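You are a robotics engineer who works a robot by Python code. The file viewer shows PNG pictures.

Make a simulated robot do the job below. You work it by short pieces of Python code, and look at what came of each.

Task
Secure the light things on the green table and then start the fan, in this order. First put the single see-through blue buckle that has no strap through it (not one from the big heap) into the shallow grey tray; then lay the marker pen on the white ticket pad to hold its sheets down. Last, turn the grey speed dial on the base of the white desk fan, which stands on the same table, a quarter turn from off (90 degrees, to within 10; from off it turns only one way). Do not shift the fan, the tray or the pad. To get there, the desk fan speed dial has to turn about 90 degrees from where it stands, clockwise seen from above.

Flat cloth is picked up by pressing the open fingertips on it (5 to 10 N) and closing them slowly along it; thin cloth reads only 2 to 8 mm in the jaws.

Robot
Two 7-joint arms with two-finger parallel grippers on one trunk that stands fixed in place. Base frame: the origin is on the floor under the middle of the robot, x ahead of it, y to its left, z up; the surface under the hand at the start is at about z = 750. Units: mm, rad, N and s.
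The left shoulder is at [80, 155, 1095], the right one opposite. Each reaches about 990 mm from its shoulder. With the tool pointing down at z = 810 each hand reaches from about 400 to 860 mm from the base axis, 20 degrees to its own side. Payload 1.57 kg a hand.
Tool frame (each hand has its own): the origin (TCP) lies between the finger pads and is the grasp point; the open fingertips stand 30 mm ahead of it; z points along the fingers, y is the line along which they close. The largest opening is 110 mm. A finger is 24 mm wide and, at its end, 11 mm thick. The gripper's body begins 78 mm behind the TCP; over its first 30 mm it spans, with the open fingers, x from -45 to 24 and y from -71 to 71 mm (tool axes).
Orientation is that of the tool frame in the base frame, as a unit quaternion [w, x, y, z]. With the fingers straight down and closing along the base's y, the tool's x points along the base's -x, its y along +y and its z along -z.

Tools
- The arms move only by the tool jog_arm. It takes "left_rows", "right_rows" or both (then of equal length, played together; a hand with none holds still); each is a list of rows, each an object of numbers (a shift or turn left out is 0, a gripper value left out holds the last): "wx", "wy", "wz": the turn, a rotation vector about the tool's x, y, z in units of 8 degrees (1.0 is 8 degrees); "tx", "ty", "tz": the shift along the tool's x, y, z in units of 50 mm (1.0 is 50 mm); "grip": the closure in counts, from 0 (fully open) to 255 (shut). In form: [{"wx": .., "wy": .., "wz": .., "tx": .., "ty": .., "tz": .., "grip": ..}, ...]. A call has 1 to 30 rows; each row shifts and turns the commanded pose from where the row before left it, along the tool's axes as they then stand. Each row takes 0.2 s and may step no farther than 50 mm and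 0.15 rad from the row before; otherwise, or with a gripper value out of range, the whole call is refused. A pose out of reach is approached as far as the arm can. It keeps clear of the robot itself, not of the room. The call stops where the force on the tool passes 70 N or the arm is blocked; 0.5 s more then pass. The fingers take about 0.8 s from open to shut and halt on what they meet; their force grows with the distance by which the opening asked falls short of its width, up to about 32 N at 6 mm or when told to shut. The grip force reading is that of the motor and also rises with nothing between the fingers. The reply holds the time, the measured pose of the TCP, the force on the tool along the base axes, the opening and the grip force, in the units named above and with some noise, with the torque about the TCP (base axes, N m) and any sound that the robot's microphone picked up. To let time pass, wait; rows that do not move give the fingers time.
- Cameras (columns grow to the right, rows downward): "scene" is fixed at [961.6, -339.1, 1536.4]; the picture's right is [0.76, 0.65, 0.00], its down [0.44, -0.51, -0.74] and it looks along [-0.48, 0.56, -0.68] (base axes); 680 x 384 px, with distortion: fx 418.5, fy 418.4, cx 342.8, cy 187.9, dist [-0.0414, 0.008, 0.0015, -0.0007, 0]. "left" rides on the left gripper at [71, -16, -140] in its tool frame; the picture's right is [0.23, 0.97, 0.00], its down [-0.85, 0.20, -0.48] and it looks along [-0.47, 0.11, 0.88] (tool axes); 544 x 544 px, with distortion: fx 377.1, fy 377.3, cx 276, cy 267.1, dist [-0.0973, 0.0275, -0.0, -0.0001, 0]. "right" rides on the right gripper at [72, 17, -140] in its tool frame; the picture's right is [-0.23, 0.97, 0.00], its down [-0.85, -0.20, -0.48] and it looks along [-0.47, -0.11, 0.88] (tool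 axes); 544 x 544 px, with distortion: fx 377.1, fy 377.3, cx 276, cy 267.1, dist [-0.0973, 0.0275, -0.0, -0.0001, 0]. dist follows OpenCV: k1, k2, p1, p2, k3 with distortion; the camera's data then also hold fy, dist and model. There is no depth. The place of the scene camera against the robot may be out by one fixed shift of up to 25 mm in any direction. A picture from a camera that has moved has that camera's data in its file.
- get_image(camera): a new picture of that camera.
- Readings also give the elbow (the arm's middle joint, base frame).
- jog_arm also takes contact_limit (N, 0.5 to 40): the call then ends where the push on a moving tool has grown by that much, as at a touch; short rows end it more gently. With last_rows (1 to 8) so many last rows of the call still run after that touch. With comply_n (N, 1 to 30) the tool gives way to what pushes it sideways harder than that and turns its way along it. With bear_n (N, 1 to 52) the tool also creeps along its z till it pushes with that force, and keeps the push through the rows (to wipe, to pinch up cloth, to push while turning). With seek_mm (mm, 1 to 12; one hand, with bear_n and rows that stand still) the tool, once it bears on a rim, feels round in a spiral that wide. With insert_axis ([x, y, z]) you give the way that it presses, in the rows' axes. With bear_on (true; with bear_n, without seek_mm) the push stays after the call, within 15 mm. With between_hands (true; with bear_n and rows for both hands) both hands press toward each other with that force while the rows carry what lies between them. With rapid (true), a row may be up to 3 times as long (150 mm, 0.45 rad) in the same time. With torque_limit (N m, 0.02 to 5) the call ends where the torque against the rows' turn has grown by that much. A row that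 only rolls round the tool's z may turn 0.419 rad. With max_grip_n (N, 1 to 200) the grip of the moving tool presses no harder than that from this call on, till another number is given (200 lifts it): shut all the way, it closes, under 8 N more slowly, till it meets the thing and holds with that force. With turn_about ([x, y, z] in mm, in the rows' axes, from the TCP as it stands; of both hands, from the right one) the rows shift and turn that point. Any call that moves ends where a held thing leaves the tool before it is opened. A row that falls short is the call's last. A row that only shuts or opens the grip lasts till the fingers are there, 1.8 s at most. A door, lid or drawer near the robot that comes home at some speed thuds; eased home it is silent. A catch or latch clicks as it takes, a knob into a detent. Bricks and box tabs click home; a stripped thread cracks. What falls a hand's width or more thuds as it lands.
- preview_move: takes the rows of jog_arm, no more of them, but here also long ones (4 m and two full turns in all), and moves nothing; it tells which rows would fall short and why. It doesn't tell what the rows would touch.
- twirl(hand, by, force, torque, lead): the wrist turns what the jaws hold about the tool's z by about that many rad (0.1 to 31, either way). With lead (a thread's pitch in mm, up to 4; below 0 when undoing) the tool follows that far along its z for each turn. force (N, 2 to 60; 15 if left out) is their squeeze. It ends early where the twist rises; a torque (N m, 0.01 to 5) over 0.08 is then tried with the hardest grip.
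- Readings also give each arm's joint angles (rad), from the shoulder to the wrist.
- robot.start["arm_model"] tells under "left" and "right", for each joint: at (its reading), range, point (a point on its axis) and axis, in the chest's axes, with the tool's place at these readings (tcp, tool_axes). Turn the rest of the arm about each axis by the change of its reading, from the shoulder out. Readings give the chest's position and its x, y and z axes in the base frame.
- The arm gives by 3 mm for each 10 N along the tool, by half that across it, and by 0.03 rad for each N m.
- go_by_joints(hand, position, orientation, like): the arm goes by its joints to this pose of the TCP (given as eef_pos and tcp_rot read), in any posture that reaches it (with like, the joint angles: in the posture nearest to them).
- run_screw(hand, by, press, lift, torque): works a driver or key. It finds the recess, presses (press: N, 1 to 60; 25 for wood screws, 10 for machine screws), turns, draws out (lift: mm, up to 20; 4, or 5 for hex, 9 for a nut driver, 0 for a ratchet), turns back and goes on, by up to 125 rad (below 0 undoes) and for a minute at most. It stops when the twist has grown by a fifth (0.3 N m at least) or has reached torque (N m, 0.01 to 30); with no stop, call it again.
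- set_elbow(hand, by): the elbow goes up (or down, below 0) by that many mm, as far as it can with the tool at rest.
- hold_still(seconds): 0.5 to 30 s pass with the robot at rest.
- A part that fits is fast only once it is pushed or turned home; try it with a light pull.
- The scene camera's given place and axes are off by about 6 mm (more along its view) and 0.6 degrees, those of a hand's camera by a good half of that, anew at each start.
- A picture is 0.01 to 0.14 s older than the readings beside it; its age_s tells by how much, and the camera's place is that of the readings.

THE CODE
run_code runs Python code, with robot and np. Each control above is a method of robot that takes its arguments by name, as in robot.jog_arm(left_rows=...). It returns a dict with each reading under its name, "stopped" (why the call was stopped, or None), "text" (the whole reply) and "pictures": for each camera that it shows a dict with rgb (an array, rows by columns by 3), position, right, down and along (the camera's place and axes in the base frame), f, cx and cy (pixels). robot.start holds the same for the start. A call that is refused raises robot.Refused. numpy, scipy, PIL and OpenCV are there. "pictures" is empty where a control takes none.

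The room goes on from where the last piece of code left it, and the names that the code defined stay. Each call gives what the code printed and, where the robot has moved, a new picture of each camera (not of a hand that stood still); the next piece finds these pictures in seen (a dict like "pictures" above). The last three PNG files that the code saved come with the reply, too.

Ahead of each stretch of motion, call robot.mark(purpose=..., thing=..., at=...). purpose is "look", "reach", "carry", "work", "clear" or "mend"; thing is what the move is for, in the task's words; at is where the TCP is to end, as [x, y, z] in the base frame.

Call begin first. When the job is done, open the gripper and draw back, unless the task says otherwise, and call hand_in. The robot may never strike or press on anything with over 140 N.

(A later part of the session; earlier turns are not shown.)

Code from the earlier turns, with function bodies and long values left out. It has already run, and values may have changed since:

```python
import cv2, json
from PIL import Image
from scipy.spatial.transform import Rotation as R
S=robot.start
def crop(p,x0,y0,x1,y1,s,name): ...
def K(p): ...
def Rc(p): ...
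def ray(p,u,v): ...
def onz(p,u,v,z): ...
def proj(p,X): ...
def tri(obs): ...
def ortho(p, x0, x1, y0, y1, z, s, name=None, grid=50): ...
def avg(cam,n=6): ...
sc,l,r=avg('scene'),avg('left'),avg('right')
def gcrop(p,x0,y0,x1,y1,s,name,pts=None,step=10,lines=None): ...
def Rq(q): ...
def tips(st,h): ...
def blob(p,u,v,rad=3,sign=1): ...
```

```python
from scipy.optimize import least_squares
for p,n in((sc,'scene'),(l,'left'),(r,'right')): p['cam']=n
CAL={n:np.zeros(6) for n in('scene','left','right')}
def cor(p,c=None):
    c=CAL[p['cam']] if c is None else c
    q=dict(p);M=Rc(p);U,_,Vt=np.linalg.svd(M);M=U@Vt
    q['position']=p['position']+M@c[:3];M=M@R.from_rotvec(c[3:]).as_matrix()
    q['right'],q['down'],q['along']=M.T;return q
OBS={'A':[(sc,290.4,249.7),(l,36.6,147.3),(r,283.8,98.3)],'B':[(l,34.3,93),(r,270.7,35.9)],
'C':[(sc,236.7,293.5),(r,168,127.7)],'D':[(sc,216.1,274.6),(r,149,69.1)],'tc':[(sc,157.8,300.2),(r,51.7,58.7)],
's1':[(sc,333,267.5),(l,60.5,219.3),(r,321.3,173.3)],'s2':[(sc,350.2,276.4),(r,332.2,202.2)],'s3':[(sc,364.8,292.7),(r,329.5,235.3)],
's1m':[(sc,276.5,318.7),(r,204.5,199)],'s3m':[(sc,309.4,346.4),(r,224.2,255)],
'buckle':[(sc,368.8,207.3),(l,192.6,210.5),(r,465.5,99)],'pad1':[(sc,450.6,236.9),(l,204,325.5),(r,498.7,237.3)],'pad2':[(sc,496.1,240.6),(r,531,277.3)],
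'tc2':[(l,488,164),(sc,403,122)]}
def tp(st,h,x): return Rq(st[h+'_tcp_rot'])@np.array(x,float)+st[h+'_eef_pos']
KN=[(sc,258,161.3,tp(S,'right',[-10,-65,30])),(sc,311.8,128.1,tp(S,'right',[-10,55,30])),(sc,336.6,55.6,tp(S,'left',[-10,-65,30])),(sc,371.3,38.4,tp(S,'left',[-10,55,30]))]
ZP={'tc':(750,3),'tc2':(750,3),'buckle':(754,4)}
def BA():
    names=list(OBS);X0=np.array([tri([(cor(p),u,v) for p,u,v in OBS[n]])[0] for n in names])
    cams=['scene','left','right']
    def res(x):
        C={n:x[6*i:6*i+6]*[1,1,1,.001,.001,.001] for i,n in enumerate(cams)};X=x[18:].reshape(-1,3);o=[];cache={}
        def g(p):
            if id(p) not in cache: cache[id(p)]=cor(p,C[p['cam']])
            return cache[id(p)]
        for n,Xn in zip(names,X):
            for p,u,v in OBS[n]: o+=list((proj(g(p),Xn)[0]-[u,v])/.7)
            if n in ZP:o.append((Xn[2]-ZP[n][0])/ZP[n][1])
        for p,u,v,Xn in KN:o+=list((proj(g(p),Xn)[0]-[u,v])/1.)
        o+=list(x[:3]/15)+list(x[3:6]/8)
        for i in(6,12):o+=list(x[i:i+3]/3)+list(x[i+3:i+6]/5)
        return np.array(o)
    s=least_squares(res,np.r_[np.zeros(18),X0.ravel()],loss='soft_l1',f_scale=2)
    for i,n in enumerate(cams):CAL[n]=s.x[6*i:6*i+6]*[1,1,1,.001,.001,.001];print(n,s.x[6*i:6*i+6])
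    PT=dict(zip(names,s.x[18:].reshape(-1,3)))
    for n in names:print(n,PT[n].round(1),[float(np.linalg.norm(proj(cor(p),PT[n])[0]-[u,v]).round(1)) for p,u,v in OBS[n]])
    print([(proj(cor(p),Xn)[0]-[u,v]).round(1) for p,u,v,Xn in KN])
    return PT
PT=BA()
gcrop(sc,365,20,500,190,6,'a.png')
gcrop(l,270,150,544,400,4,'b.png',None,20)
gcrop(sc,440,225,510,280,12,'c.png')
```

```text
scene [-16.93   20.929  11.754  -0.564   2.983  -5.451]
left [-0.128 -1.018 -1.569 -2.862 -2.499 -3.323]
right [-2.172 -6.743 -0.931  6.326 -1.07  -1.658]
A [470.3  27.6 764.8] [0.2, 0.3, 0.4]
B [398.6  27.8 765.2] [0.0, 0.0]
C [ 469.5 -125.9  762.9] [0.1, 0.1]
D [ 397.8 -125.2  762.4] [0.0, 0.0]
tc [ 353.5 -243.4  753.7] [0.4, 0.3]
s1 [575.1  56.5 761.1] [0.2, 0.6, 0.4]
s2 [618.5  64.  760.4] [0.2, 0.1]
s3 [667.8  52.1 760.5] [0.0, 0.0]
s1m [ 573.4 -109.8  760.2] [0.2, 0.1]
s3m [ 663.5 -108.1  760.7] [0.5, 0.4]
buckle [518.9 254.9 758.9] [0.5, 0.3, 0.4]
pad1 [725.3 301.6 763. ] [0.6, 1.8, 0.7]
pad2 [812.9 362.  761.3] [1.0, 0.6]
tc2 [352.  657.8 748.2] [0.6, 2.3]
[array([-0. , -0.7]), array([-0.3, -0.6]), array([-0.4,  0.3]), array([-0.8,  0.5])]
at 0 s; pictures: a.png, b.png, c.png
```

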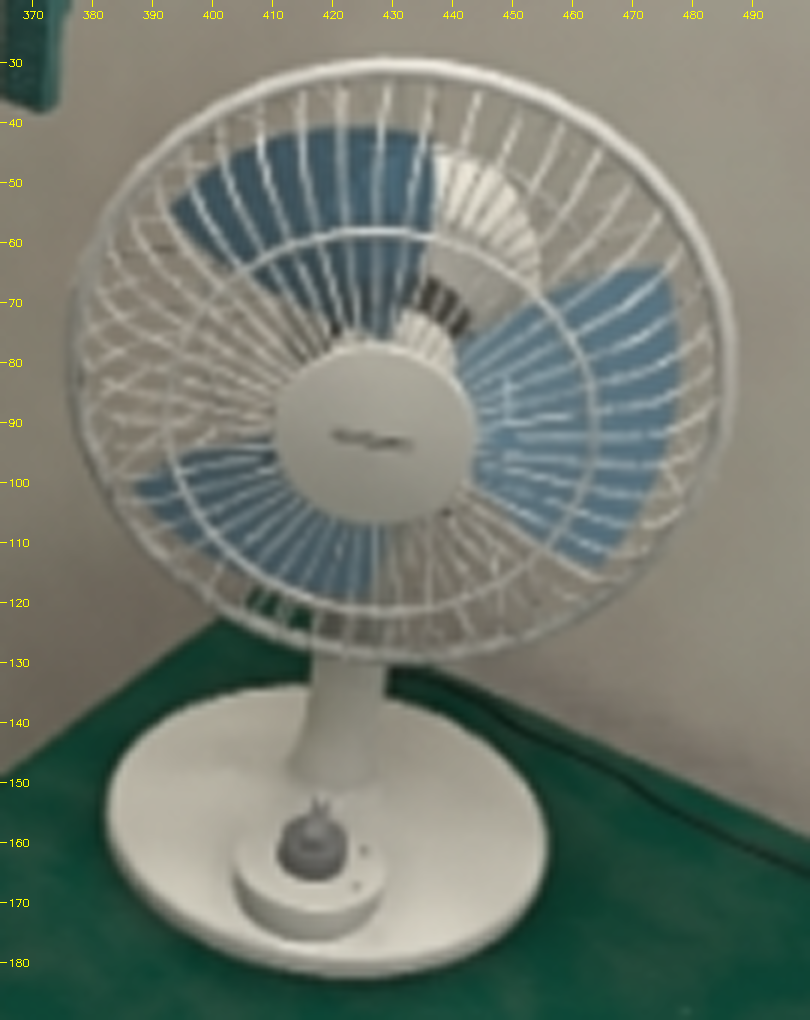

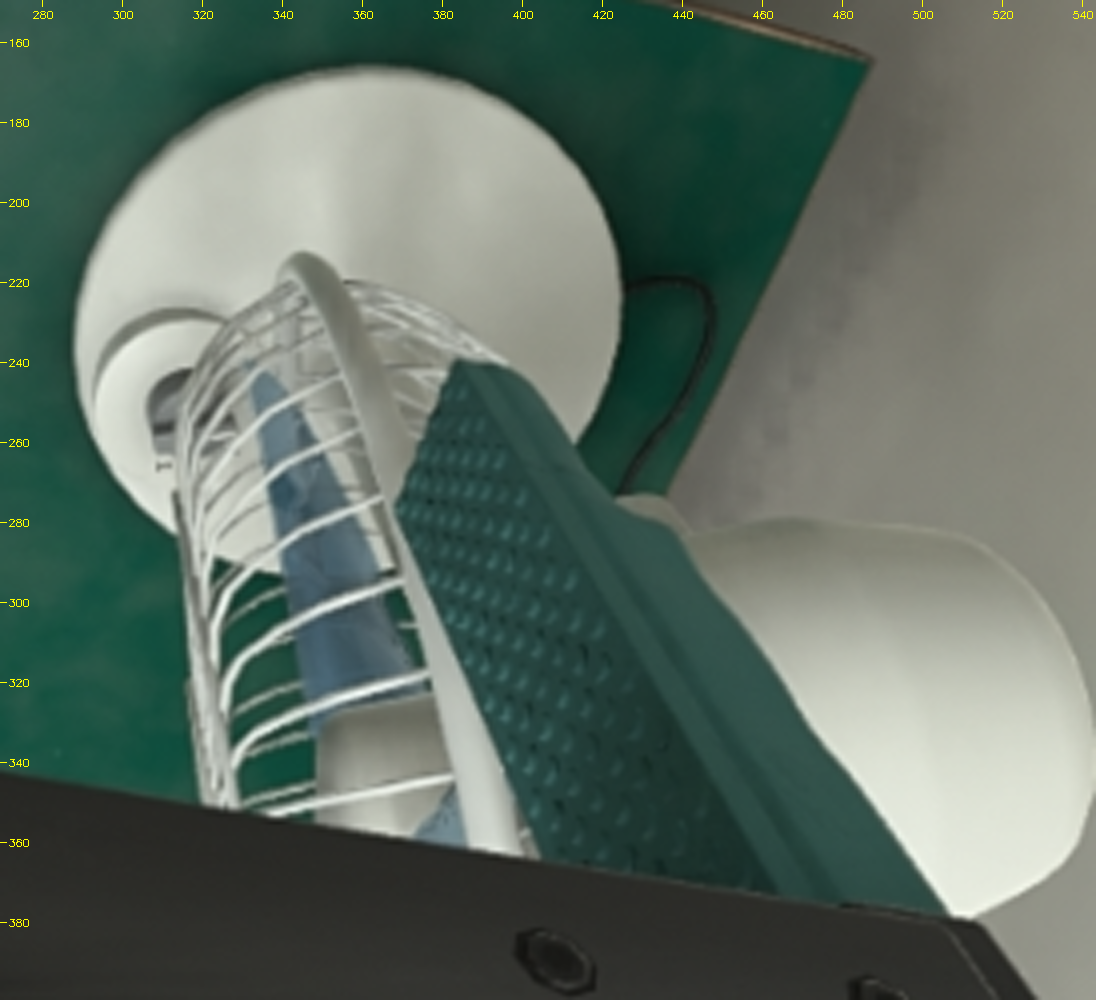

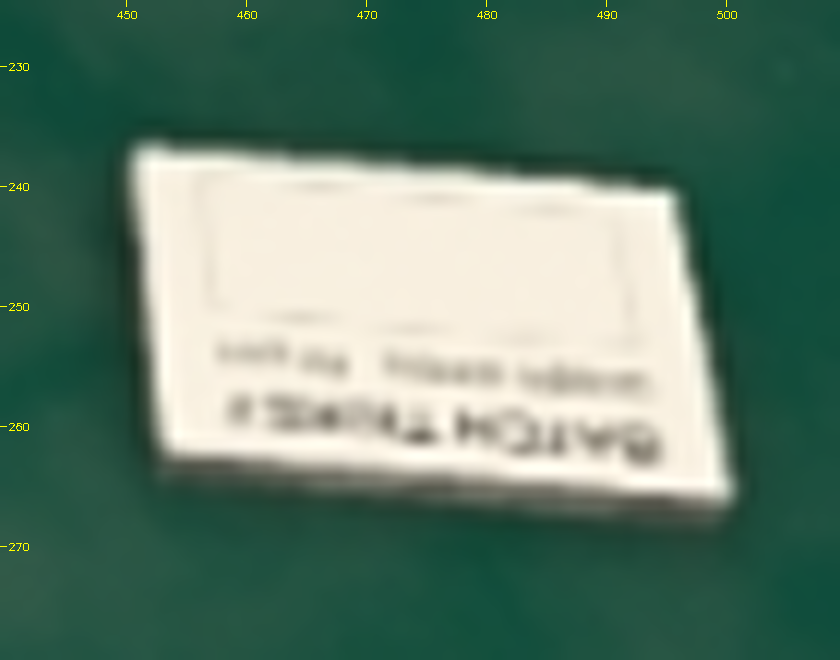

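```python
csc,cl,cr=cor(sc),cor(l),cor(r)
def circ(c,n,rad,N=240):
    n=np.array(n,float);n/=np.linalg.norm(n);a=np.cross(n,[0,0,1.]) if abs(n[2])<.9 else np.array([1.,0,0]);a/=np.linalg.norm(a);b=np.cross(n,a)
    t=np.linspace(0,2*np.pi,N);return np.array(c)+rad*(np.outer(np.cos(t),a)+np.outer(np.sin(t),b))
def dcurve(p,C,px):
    uv=proj(p,C);a=uv[:-1];d=uv[1:]-a;o=[]
    for q in px:
        t=np.clip(((q-a)*d).sum(1)/(d*d).sum(1),0,1);e=q-(a+t[:,None]*d);n=np.linalg.norm(e,axis=1);i=n.argmin();o.append(n[i]*np.sign(d[i,0]*e[i,1]-d[i,1]*e[i,0]))
    return o
cv=lambda pts,x0,y0,s:(np.array(pts,float)+.5)/s-.5+[x0,y0]
rim_s=cv([(400,65),(72,365),(730,350),(410,657),(190,128),(620,140),(160,557),(640,570)],365,20,6)
ring_s=cv([(370,231),(168,425),(596,420),(390,611),(240,275),(520,562)],365,20,6)
hub_s=cv([(375,341),(274,432),(476,432),(375,524)],365,20,6)
rim_l=cv([(305,262),(350,340),(378,440),(435,630),(495,830)],270,150,4)
hub_l=cv([(186,690),(200,790)],270,150,4)
def fanm(x):
    n=np.array([np.cos(x[3])*np.cos(x[4]),np.sin(x[3])*np.cos(x[4]),np.sin(x[4])]);c=x[:3]
    return circ(c,n,x[5]),circ(c+n*x[6],n,x[7]),circ(c+n*x[8],n,x[9]),n
def res(x):
    a,b,c,n=fanm(x);return np.r_[dcurve(csc,a,rim_s),dcurve(csc,b,ring_s),dcurve(csc,c,hub_s),dcurve(cl,a,rim_l)]
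s=least_squares(res,[510,470,1010,-1.1,0.1,130,40,75,48,35],x_scale=[1,1,1,.01,.01,1,1,1,1,1]);FAN=s.x;print(FAN,np.degrees(FAN[3:5]),s.fun.round(1))
ped_s=cv([(342,430),(465,522),(592,440),(380,492),(560,495)],370,120,10)
ped_l=cv([(96,405),(120,350),(185,320),(120,480)],270,150,4)
s=least_squares(lambda x:np.r_[dcurve(csc,circ(x[:3],[0,0,1],x[3]),ped_s),dcurve(cl,circ(x[:3],[0,0,1],x[3]),ped_l)],[525,445,790,35]);PED=s.x;print('ped',PED,s.fun.round(1))
pts=np.vstack(list(fanm(FAN)[:3])+[circ(PED[:3],[0,0,1],PED[3],50),circ(PED[:3],[0,0,1],16,30),circ(PED[:3]+[0,0,15],[0,0,1],16,30)])
gcrop(csc,365,20,500,190,6,'a.png',pts);gcrop(cl,270,150,544,400,4,'b.png',pts,20)
padc=np.array([onz(csc,u,v,761) for u,v in cv([(130,145),(677,190),(735,500),(163,457)],440,225,12)]);print(padc,padc.mean(0))
print('marker',onz(cl,146.5,85,761),onz(cl,79,150,761))
print('tray rim',[tri([(csc,*a),(cr,*b)]) for a,b in [((338.5,235.5),(364,143)),((395,274),(377.5,254)),((299.5,374),(193,290)),((241.5,318.5),(154,190))]])
```

```text
[ 515.503  475.009 1016.671   -1.1     -0.002  131.616   37.196   82.966   42.044   39.505] [-63.006  -0.096] [-0.3 -1.1  0.3 -0.1  0.1  0.1 -1.4  0.9 -0.1  0.1 -0.1  0.3  0.3 -0.5  0.3  0.3 -0.7  0.1  0.6  0.6 -1.2 -1.   1.3]
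ped [528.165 446.229 793.915  36.568] [-1.5  0.4 -0.4 -0.1 -0.4 -0.6  0.6  0.6  0.7]
[[724.751 305.09  761.   ]
 [812.396 365.909 761.   ]
 [854.346 303.376 761.   ]
 [768.423 242.153 761.   ]] [789.979 304.132 761.   ]
marker [360.182 173.577 761.   ] [463.409  86.307 761.   ]
tray rim [(array([540.4, 113.3, 792. ]), [0.4, 0.4]), (array([698.2, 113. , 790. ]), [0.1, 0.1]), (array([ 696.4, -164.3,  788.2]), [1.2, 1.2]), (array([ 537.7, -163.3,  789.9]), [0.3, 0.3])]
at 0 s; pictures: a.png, b.png
```

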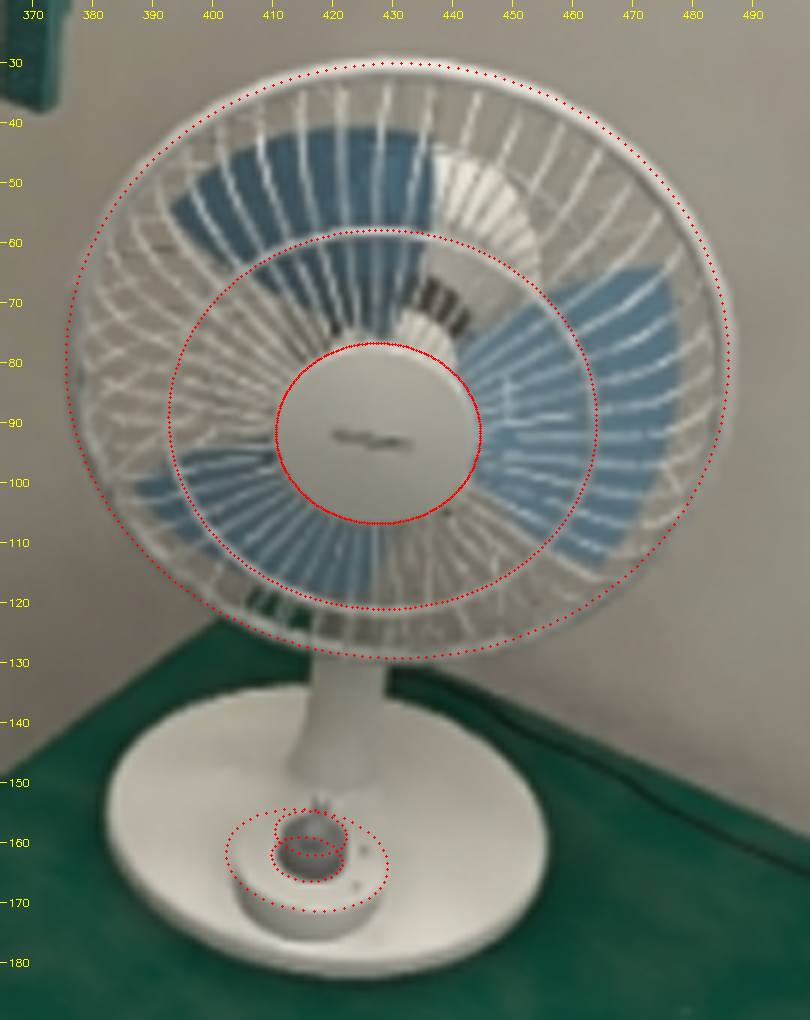

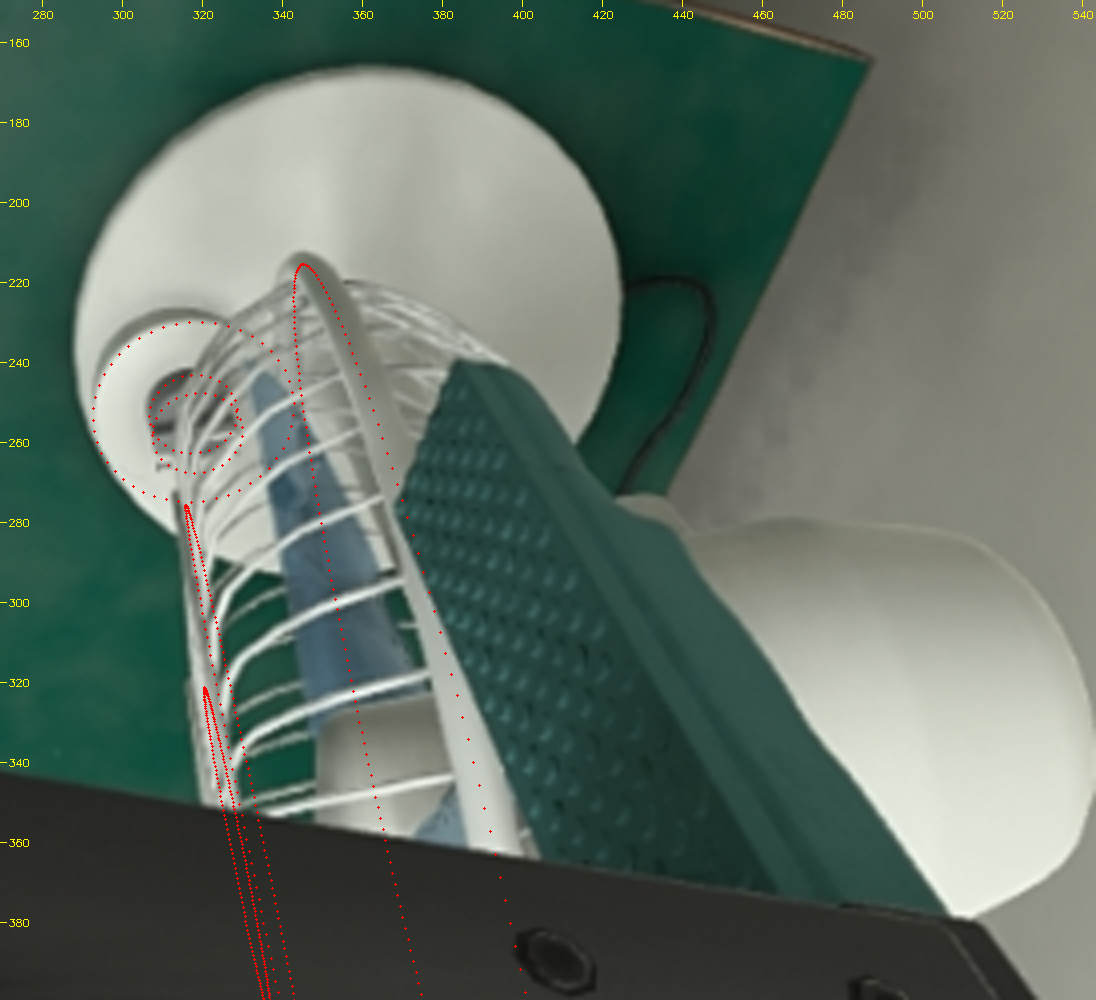

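```python
from scipy.interpolate import CubicSpline, PchipInterpolator
from scipy.spatial.transform import Slerp, RotationSpline
ST=S
R0=np.diag([-1.,1,-1])
def Rz(d): return R.from_euler('z',d,degrees=True).as_matrix()
def ori(yaw,tilt=0): # tilt>0: fingers lean toward azimuth yaw
    return Rz(yaw)@R.from_euler('y',-tilt,degrees=True).as_matrix()@R0
def pose(h): return np.array(ST[h+'_eef_pos'],float),Rq(ST[h+'_tcp_rot'])
def G(w): return float(np.clip(255*(1-w/110),0,255))
def torows(p0,M0,Ps,Ms,gs=None):
    rows=[]
    for i,(p,M) in enumerate(zip(Ps,Ms)):
        t=M0.T@(p-p0)/50;w=R.from_matrix(M0.T@M).as_rotvec()/np.radians(8)
        d=dict(tx=t[0],ty=t[1],tz=t[2],wx=w[0],wy=w[1],wz=w[2]);d={k:float(v) for k,v in d.items()}
        if gs is not None and gs[i] is not None:d['grip']=float(gs[i])
        rows.append(d);p0,M0=p,M
    return rows
def bez(C,t):
    C=np.array(C,float)[None].repeat(len(t),0)
    while C.shape[1]>1:C=C[:,:-1]*(1-t[:,None,None])+C[:,1:]*t[:,None,None]
    return C[:,0]
def path(p0,M0,ctrl,M1,v=35,w=.13,rot=(0,1),nmin=2):
    t=np.linspace(0,1,400);P=bez([p0]+list(ctrl),t);L=np.r_[0,np.cumsum(np.linalg.norm(np.diff(P,axis=0),axis=1))]
    f=L/L[-1] if L[-1]>1e-6 else t
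    a=np.clip((f-rot[0])/(rot[1]-rot[0]),0,1);rv=R.from_matrix(M0.T@M1).as_rotvec()
    c=np.r_[0,np.cumsum(np.maximum(np.diff(L)/v,np.diff(a)*np.linalg.norm(rv)/w)+1e-9)]
    n=nmin
    while True:
        k=np.arange(n);sp=np.minimum(1,np.minimum(k+1,n-k)/2.5)
        if sp.sum()>=c[-1]:break
        n+=1
    u=np.cumsum(sp)/sp.sum()*c[-1];tt=np.interp(u,c,t);aa=np.interp(u,c,a)
    return list(bez([p0]+list(ctrl),tt)),[M0@R.from_rotvec(rv*x).as_matrix() for x in aa]
def show(h):
    p,M=pose(h)
    print(h,'t',ST['time'],'stopped',ST['stopped'],'pos',p,'x',M[:,0],'z',M[:,2],'F',ST[h+'_contact_force'],'T',ST[h+'_torque'],'w',ST[h+'_gripper_width'],'gf',ST[h+'_grip_force'],'q',ST[h+'_joint angles'],'elbow',ST[h+'_elbow'])
def jog(h,rows,**k):
    global ST
    ST=robot.jog_arm(**{h+'_rows':rows},**k);show(h);return ST
p0,M0=pose('right')
tgt=np.array([520,255,850.])
Ps,Ms=path(p0,M0,[[522,235,980],tgt],ori(96))
rows=torows(p0,M0,Ps,Ms,[G(x) for x in np.linspace(110,50,len(Ps))])
print(len(rows));print(robot.preview_move(right_rows=rows)['text'])
```

```text
15
every row is in reach
at 0 s; pictures: scene
```

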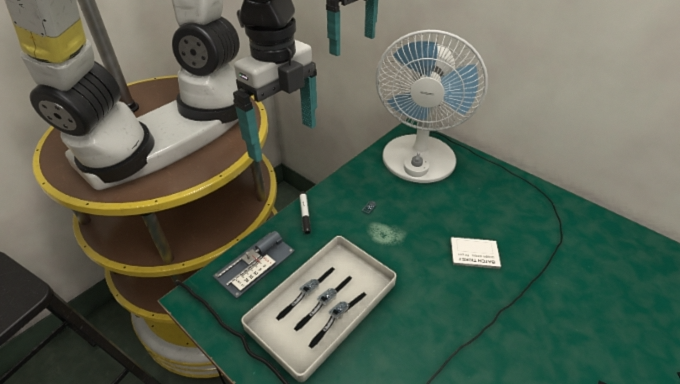

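```python
robot.mark(purpose='reach',thing='see-through blue buckle without a strap',at=[520,255,784])
jog('right',rows)
def pic(cam,n=4):
    p=avg(cam,n);p['cam']=cam;return p
r1=pic('right');l1=pic('left');s1=pic('scene')
ortho(cor(r1),470,570,205,305,756,8,'a.png',10)
gcrop(cor(r1),170,90,390,310,4,'b.png',tips(ST,'right'),20)
gcrop(cor(l1),100,130,320,350,4,'c.png',tips(ST,'right'),20)
```

```text
right t 4.0 stopped None pos [518.2 255.3 849.5] x [ 0.102 -0.995  0.003] z [ 0.003 -0.003 -1.   ] F [-0.3, -0.2, 0.3] T [0.05, 0.04, -0.03] w 49.8 gf 0.2 q [-0.546, 1.014, 0.318, 1.487, -0.531, 0.848, -0.55] elbow [374.9, 6.8, 1299.6]
at 4 s; pictures: scene, right, a.png, b.png, c.png
```

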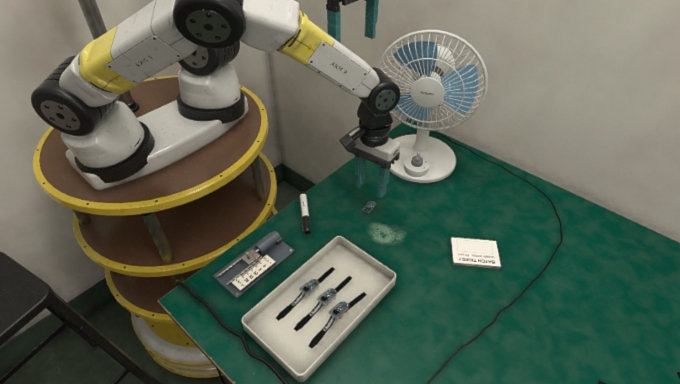

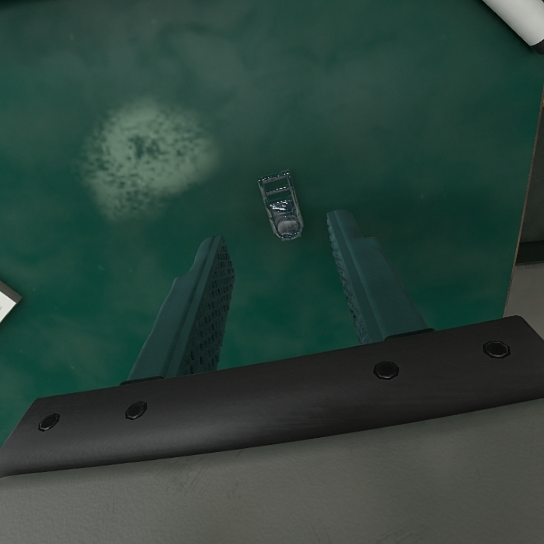

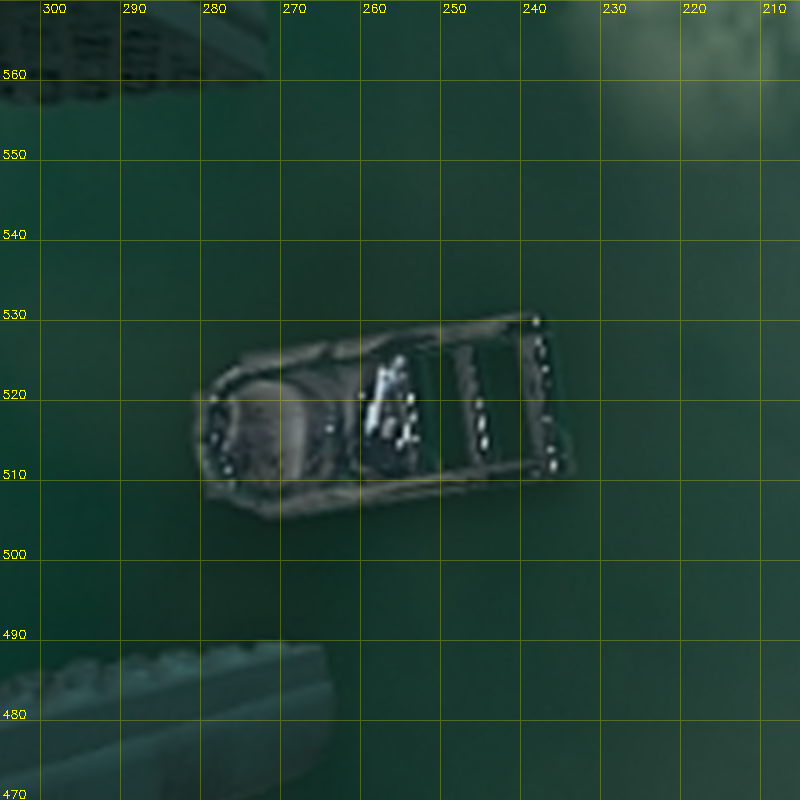

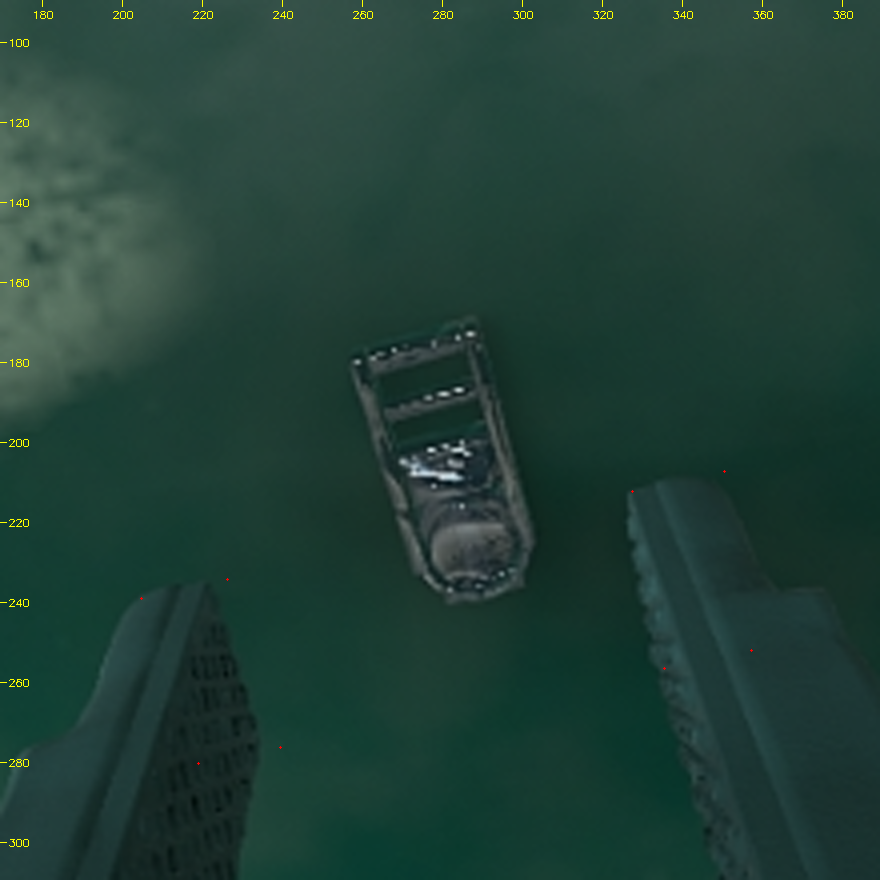

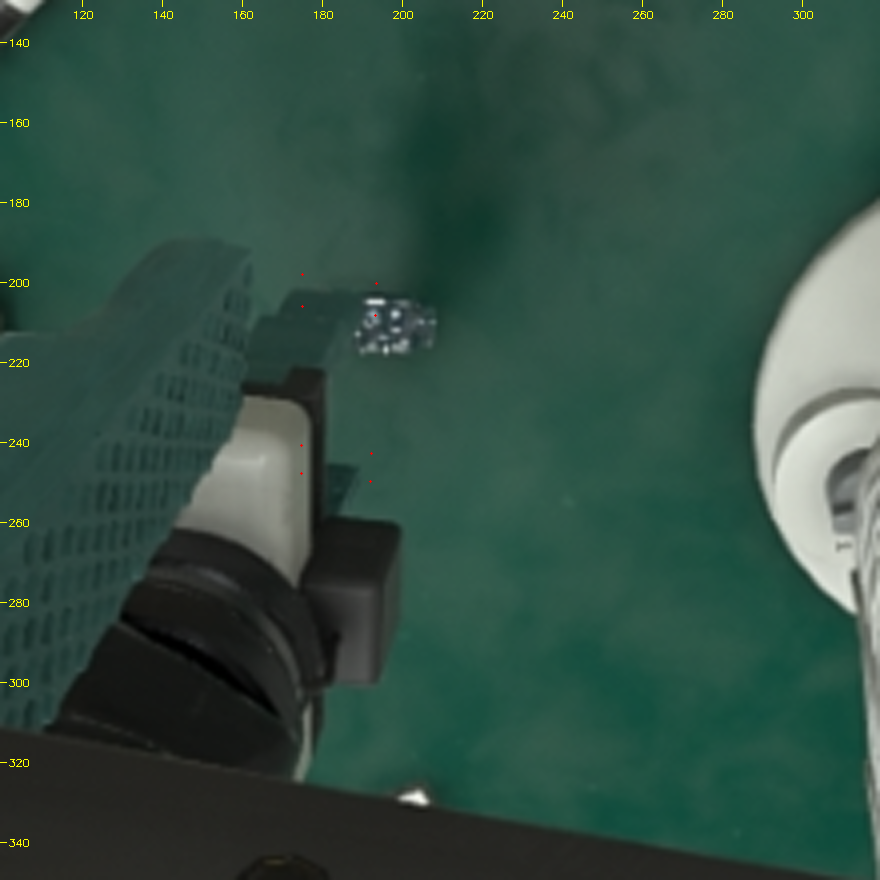

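```python
robot.mark(purpose='reach',thing='see-through blue buckle without a strap',at=[517.7,257,781])
p0,M0=pose('right')
Ps,Ms=path(p0,M0,[[517.7,257,793]],ori(97),v=22)
jog('right',torows(p0,M0,Ps,Ms,[G(x) for x in np.linspace(48,38,len(Ps))]))
p0,M0=pose('right')
Ps=list(np.linspace(p0,[517.7,257,781],6)[1:])
jog('right',torows(p0,M0,Ps,[M0]*5),contact_limit=3)
r2=pic('right')
gcrop(cor(r2),170,130,390,350,4,'b.png',tips(ST,'right'),20)
ortho(cor(r2),470,570,205,305,756,8,'a.png',10);
```

```text
right t 5.8 stopped None pos [519.9 256.4 793.3] x [ 0.123 -0.992 -0.001] z [-0.001  0.001 -1.   ] F [-0.1, -0.3, -1.0] T [0.0, 0.0, -0.01] w 37.1 gf 0.0 q [-0.55, 1.114, 0.288, 1.47, -0.564, 0.766, -0.553] elbow [387.8, 17.9, 1264.9]
right t 7.2 stopped None pos [517.6 258.3 782.3] x [ 0.123 -0.992 -0.001] z [-0.001  0.001 -1.   ] F [0.3, 1.5, -0.2] T [-0.02, 0.03, 0.03] w 37.1 gf 0.0 q [-0.557, 1.133, 0.281, 1.464, -0.569, 0.75, -0.546] elbow [389.2, 27.4, 1259.3]
at 7 s; pictures: scene, right, b.png, a.png
```

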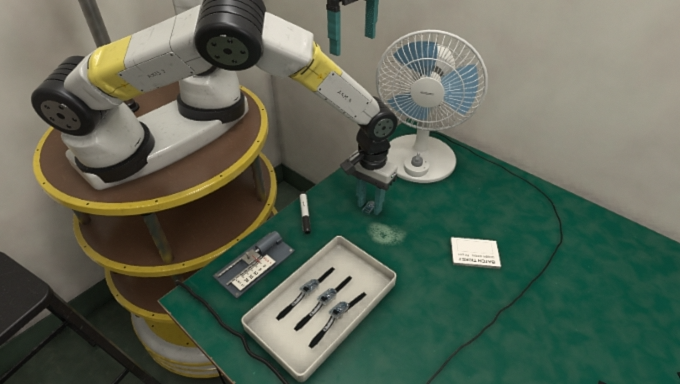

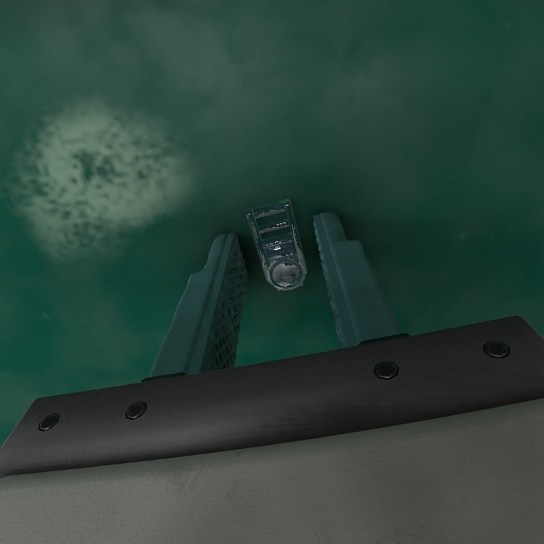

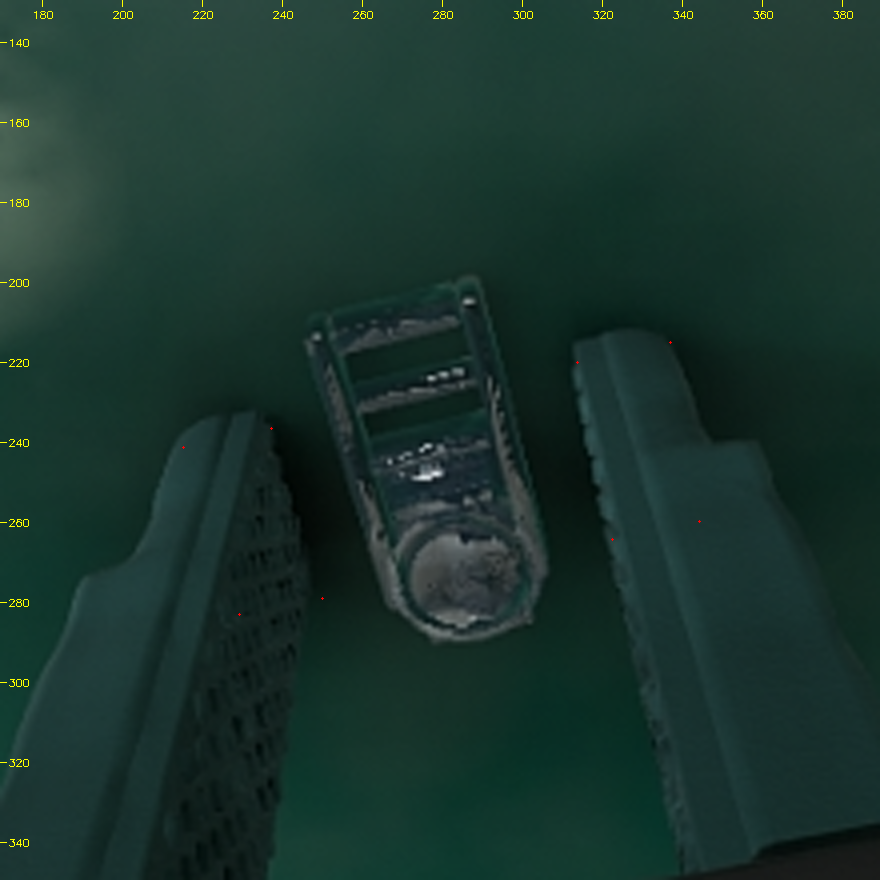

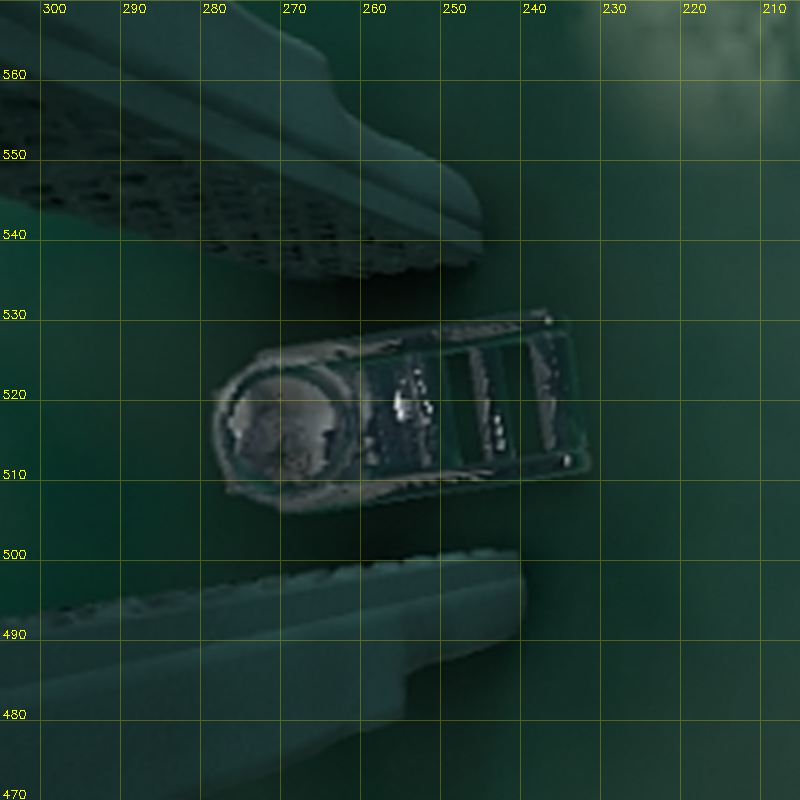

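```python
jog('right',[dict(tz=0.02),dict(grip=255),dict(grip=255)],max_grip_n=14)
r3=pic('right')
gcrop(cor(r3),170,130,390,350,4,'b.png',tips(ST,'right'),20)
ortho(cr,510,730,-50,150,754,4,'a.png',10);
```

```text
right t 9.1 stopped None pos [517.3 256.4 779.8] x [ 0.123 -0.992  0.   ] z [ 0. -0. -1.] F [1.0, 0.6, -0.2] T [-0.01, -0.01, 0.01] w 20.7 gf 13.0 q [-0.557, 1.134, 0.279, 1.468, -0.571, 0.745, -0.545] elbow [389.7, 26.8, 1255.2]
at 9 s; pictures: scene, right, b.png, a.png
```

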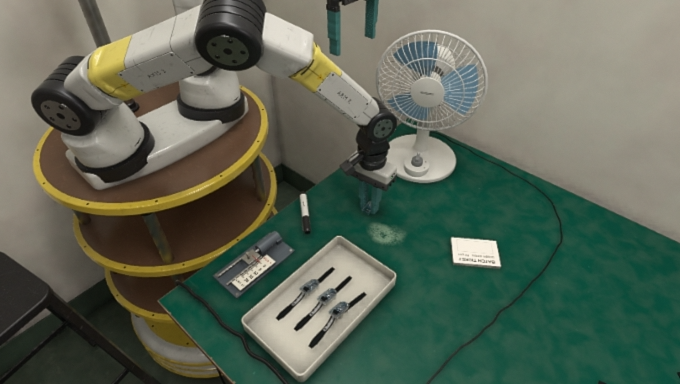

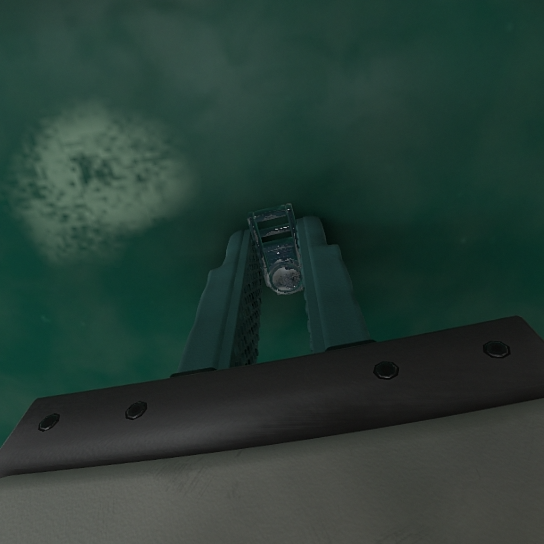

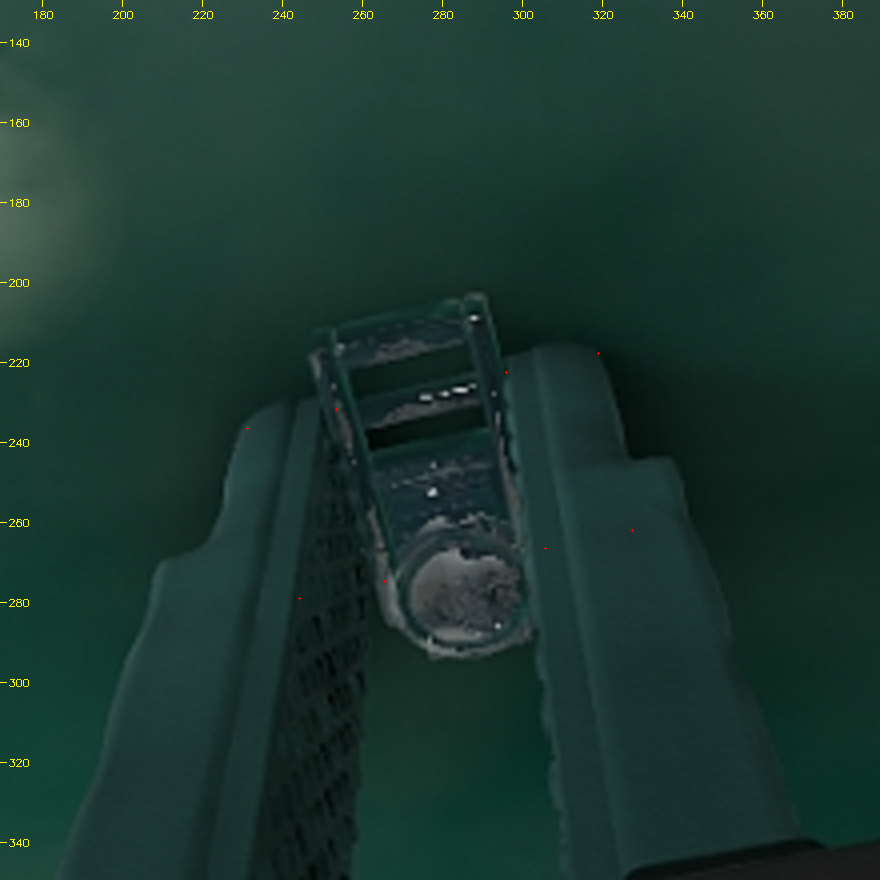

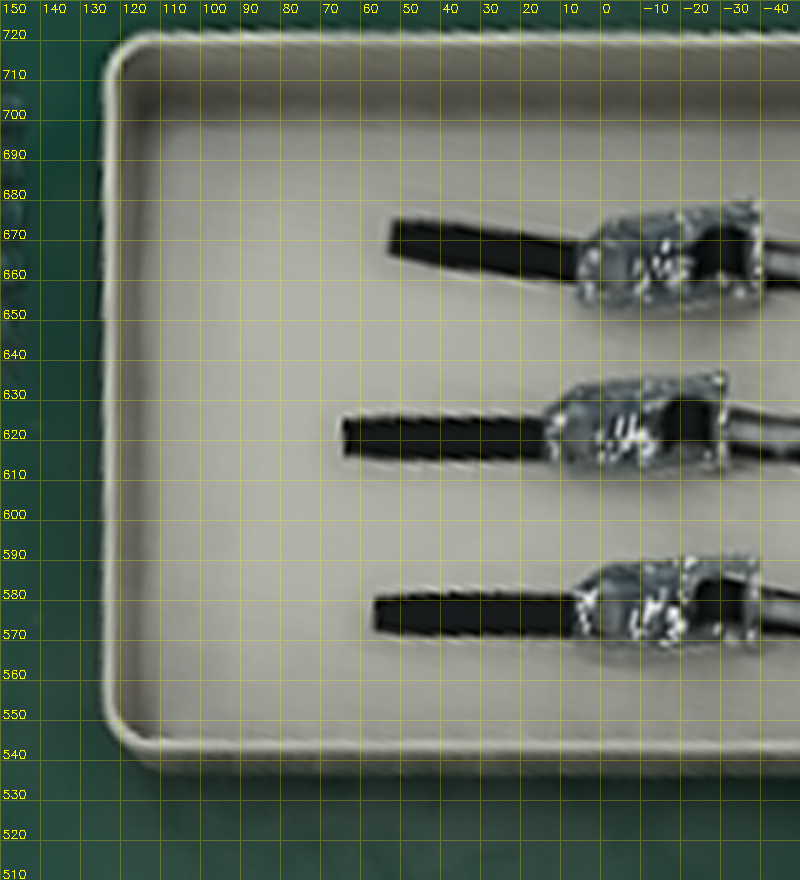

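```python
CMD={'right':(np.array([517.3,257.3,780.2]),ori(97)),'left':pose('left')}
def go(h,Ps,Ms,gs=None,**k):
    st=jog(h,torows(*CMD[h],Ps,Ms,gs),**k)
    CMD[h]=(np.array(Ps[-1],float),Ms[-1]) if not st['stopped'] else pose(h)
    return st
Ps,Ms=path(*CMD['right'],[[517,257,890],[597,81,930],[597,81,815]],ori(90),v=30,rot=(.15,.9))
print(np.array(Ps).round())
assert all(p[2]>848 for p in Ps if 92<p[1]<150)
robot.mark(purpose='carry',thing='blue buckle into the shallow grey tray',at=[597,81,783])
go('right',Ps,Ms)
r4=pic('right')
ortho(cor(r4),530,680,0,150,753,6,'a.png',10);
```

```text
[[518. 257. 791.]
 [520. 252. 813.]
 [525. 239. 837.]
 [534. 221. 856.]
 [543. 199. 871.]
 [554. 175. 880.]
 [565. 150. 884.]
 [577. 125. 881.]
 [587. 103. 869.]
 [594.  87. 848.]
 [597.  82. 826.]
 [597.  81. 815.]]
right t 11.9 stopped None pos [596.6  80.2 813.5] x [ 0.003 -1.     0.001] z [ 0.004 -0.001 -1.   ] F [0.0, 0.0, 0.0] T [0.03, 0.02, -0.01] w 20.7 gf 13.1 q [-0.246, 0.96, 0.246, 1.63, -0.559, 0.703, -0.723] elbow [410.0, -94.7, 1301.7]
at 12 s; pictures: scene, right, a.png
```

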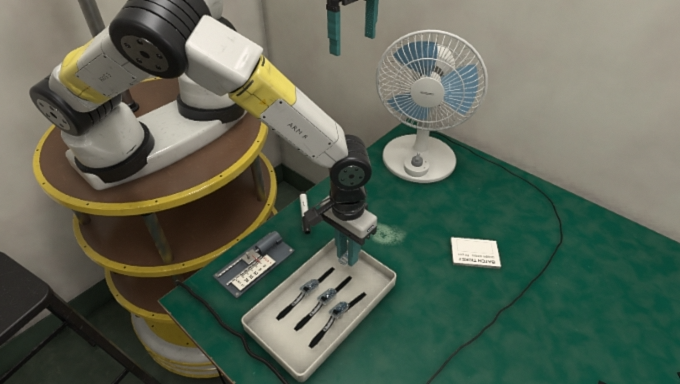

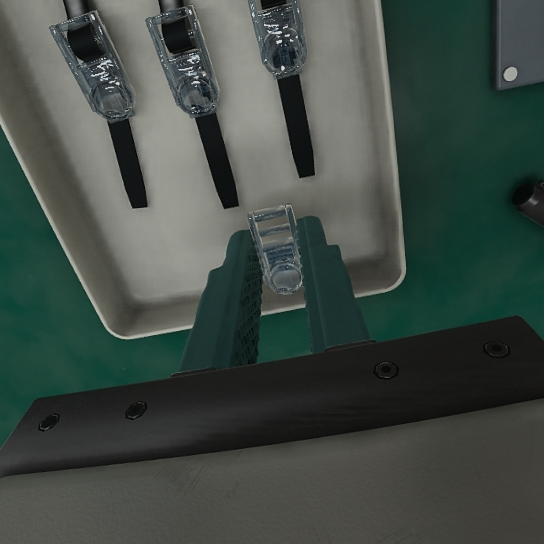

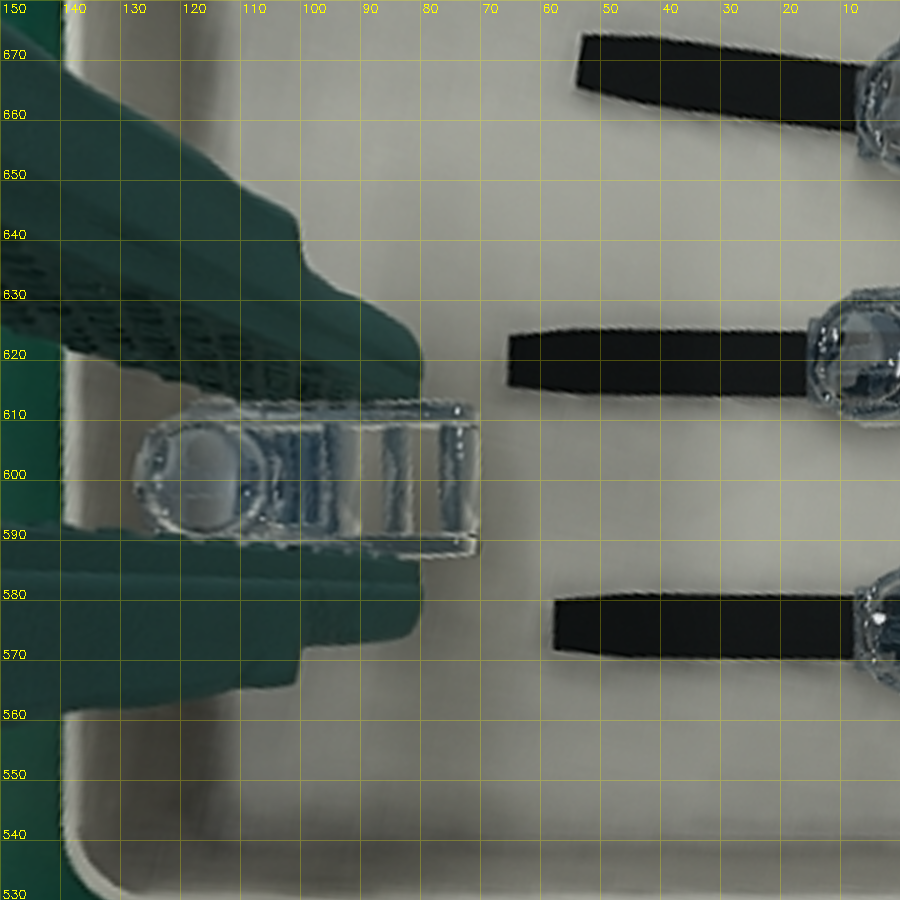

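```python
Ps=[np.array([597,83.,z]) for z in (810,805,800,795,791,788,786,784.5,783.2,782)]
go('right',Ps,[ori(90)]*len(Ps),contact_limit=2.5)
print(ST['text'])
r5=pic('right');gcrop(cor(r5),170,130,390,350,4,'b.png',None,20);
```

```text
right t 14.5 stopped stopped in row 10 (right hand): the force on the tool changed by as much as was asked; the commanded pose now lies on the row's line, as far along as the tool got pos [596.5  84.4 783.8] x [ 0.003 -1.     0.001] z [ 0.004 -0.001 -1.   ] F [0.4, -0.2, -0.3] T [0.0, 0.03, 0.0] w 20.7 gf 12.7 q [-0.257, 1.018, 0.223, 1.611, -0.574, 0.661, -0.709] elbow [421.7, -86.4, 1280.0]
time: 14.5
left_eef_pos: [376.9, 349.6, 1143.8]
left_tcp_rot: [-0.001, 0.0, 1.0, -0.001]
left_contact_force: [0.0, 0.0, -0.3]
left_torque: [0.0, -0.02, -0.03]
left_gripper_width: 109.9
left_grip_force: 0.0
left_joint angles: [0.447, -0.138, -0.01, 2.028, -0.155, 1.183, -0.401]
left_elbow: [65.3, 210.3, 1483.8]
right_eef_pos: [596.5, 84.4, 783.8]
right_tcp_rot: [-0.001, 0.708, -0.706, 0.002]
right_contact_force: [0.4, -0.2, -0.3]
right_torque: [0.0, 0.03, 0.0]
right_gripper_width: 20.7
right_grip_force: 12.7
right_joint angles: [-0.257, 1.018, 0.223, 1.611, -0.574, 0.661, -0.709]
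right_elbow: [421.7, -86.4, 1280.0]
right joints allow a turn about the tool's z of: [4.887, -2.618]
chest position: [83.6, 0.4, 1094.2]
chest axes: [[1.0, 0.0, -0.0029], [0.0, 1.0, -0.0009], [0.0029, 0.0009, 1.0]]
stopped in row 10 (right hand): the force on the tool changed by as much as was asked; the commanded pose now lies on the row's line, as far along as the tool got
at 15 s; pictures: scene, right, b.png
```

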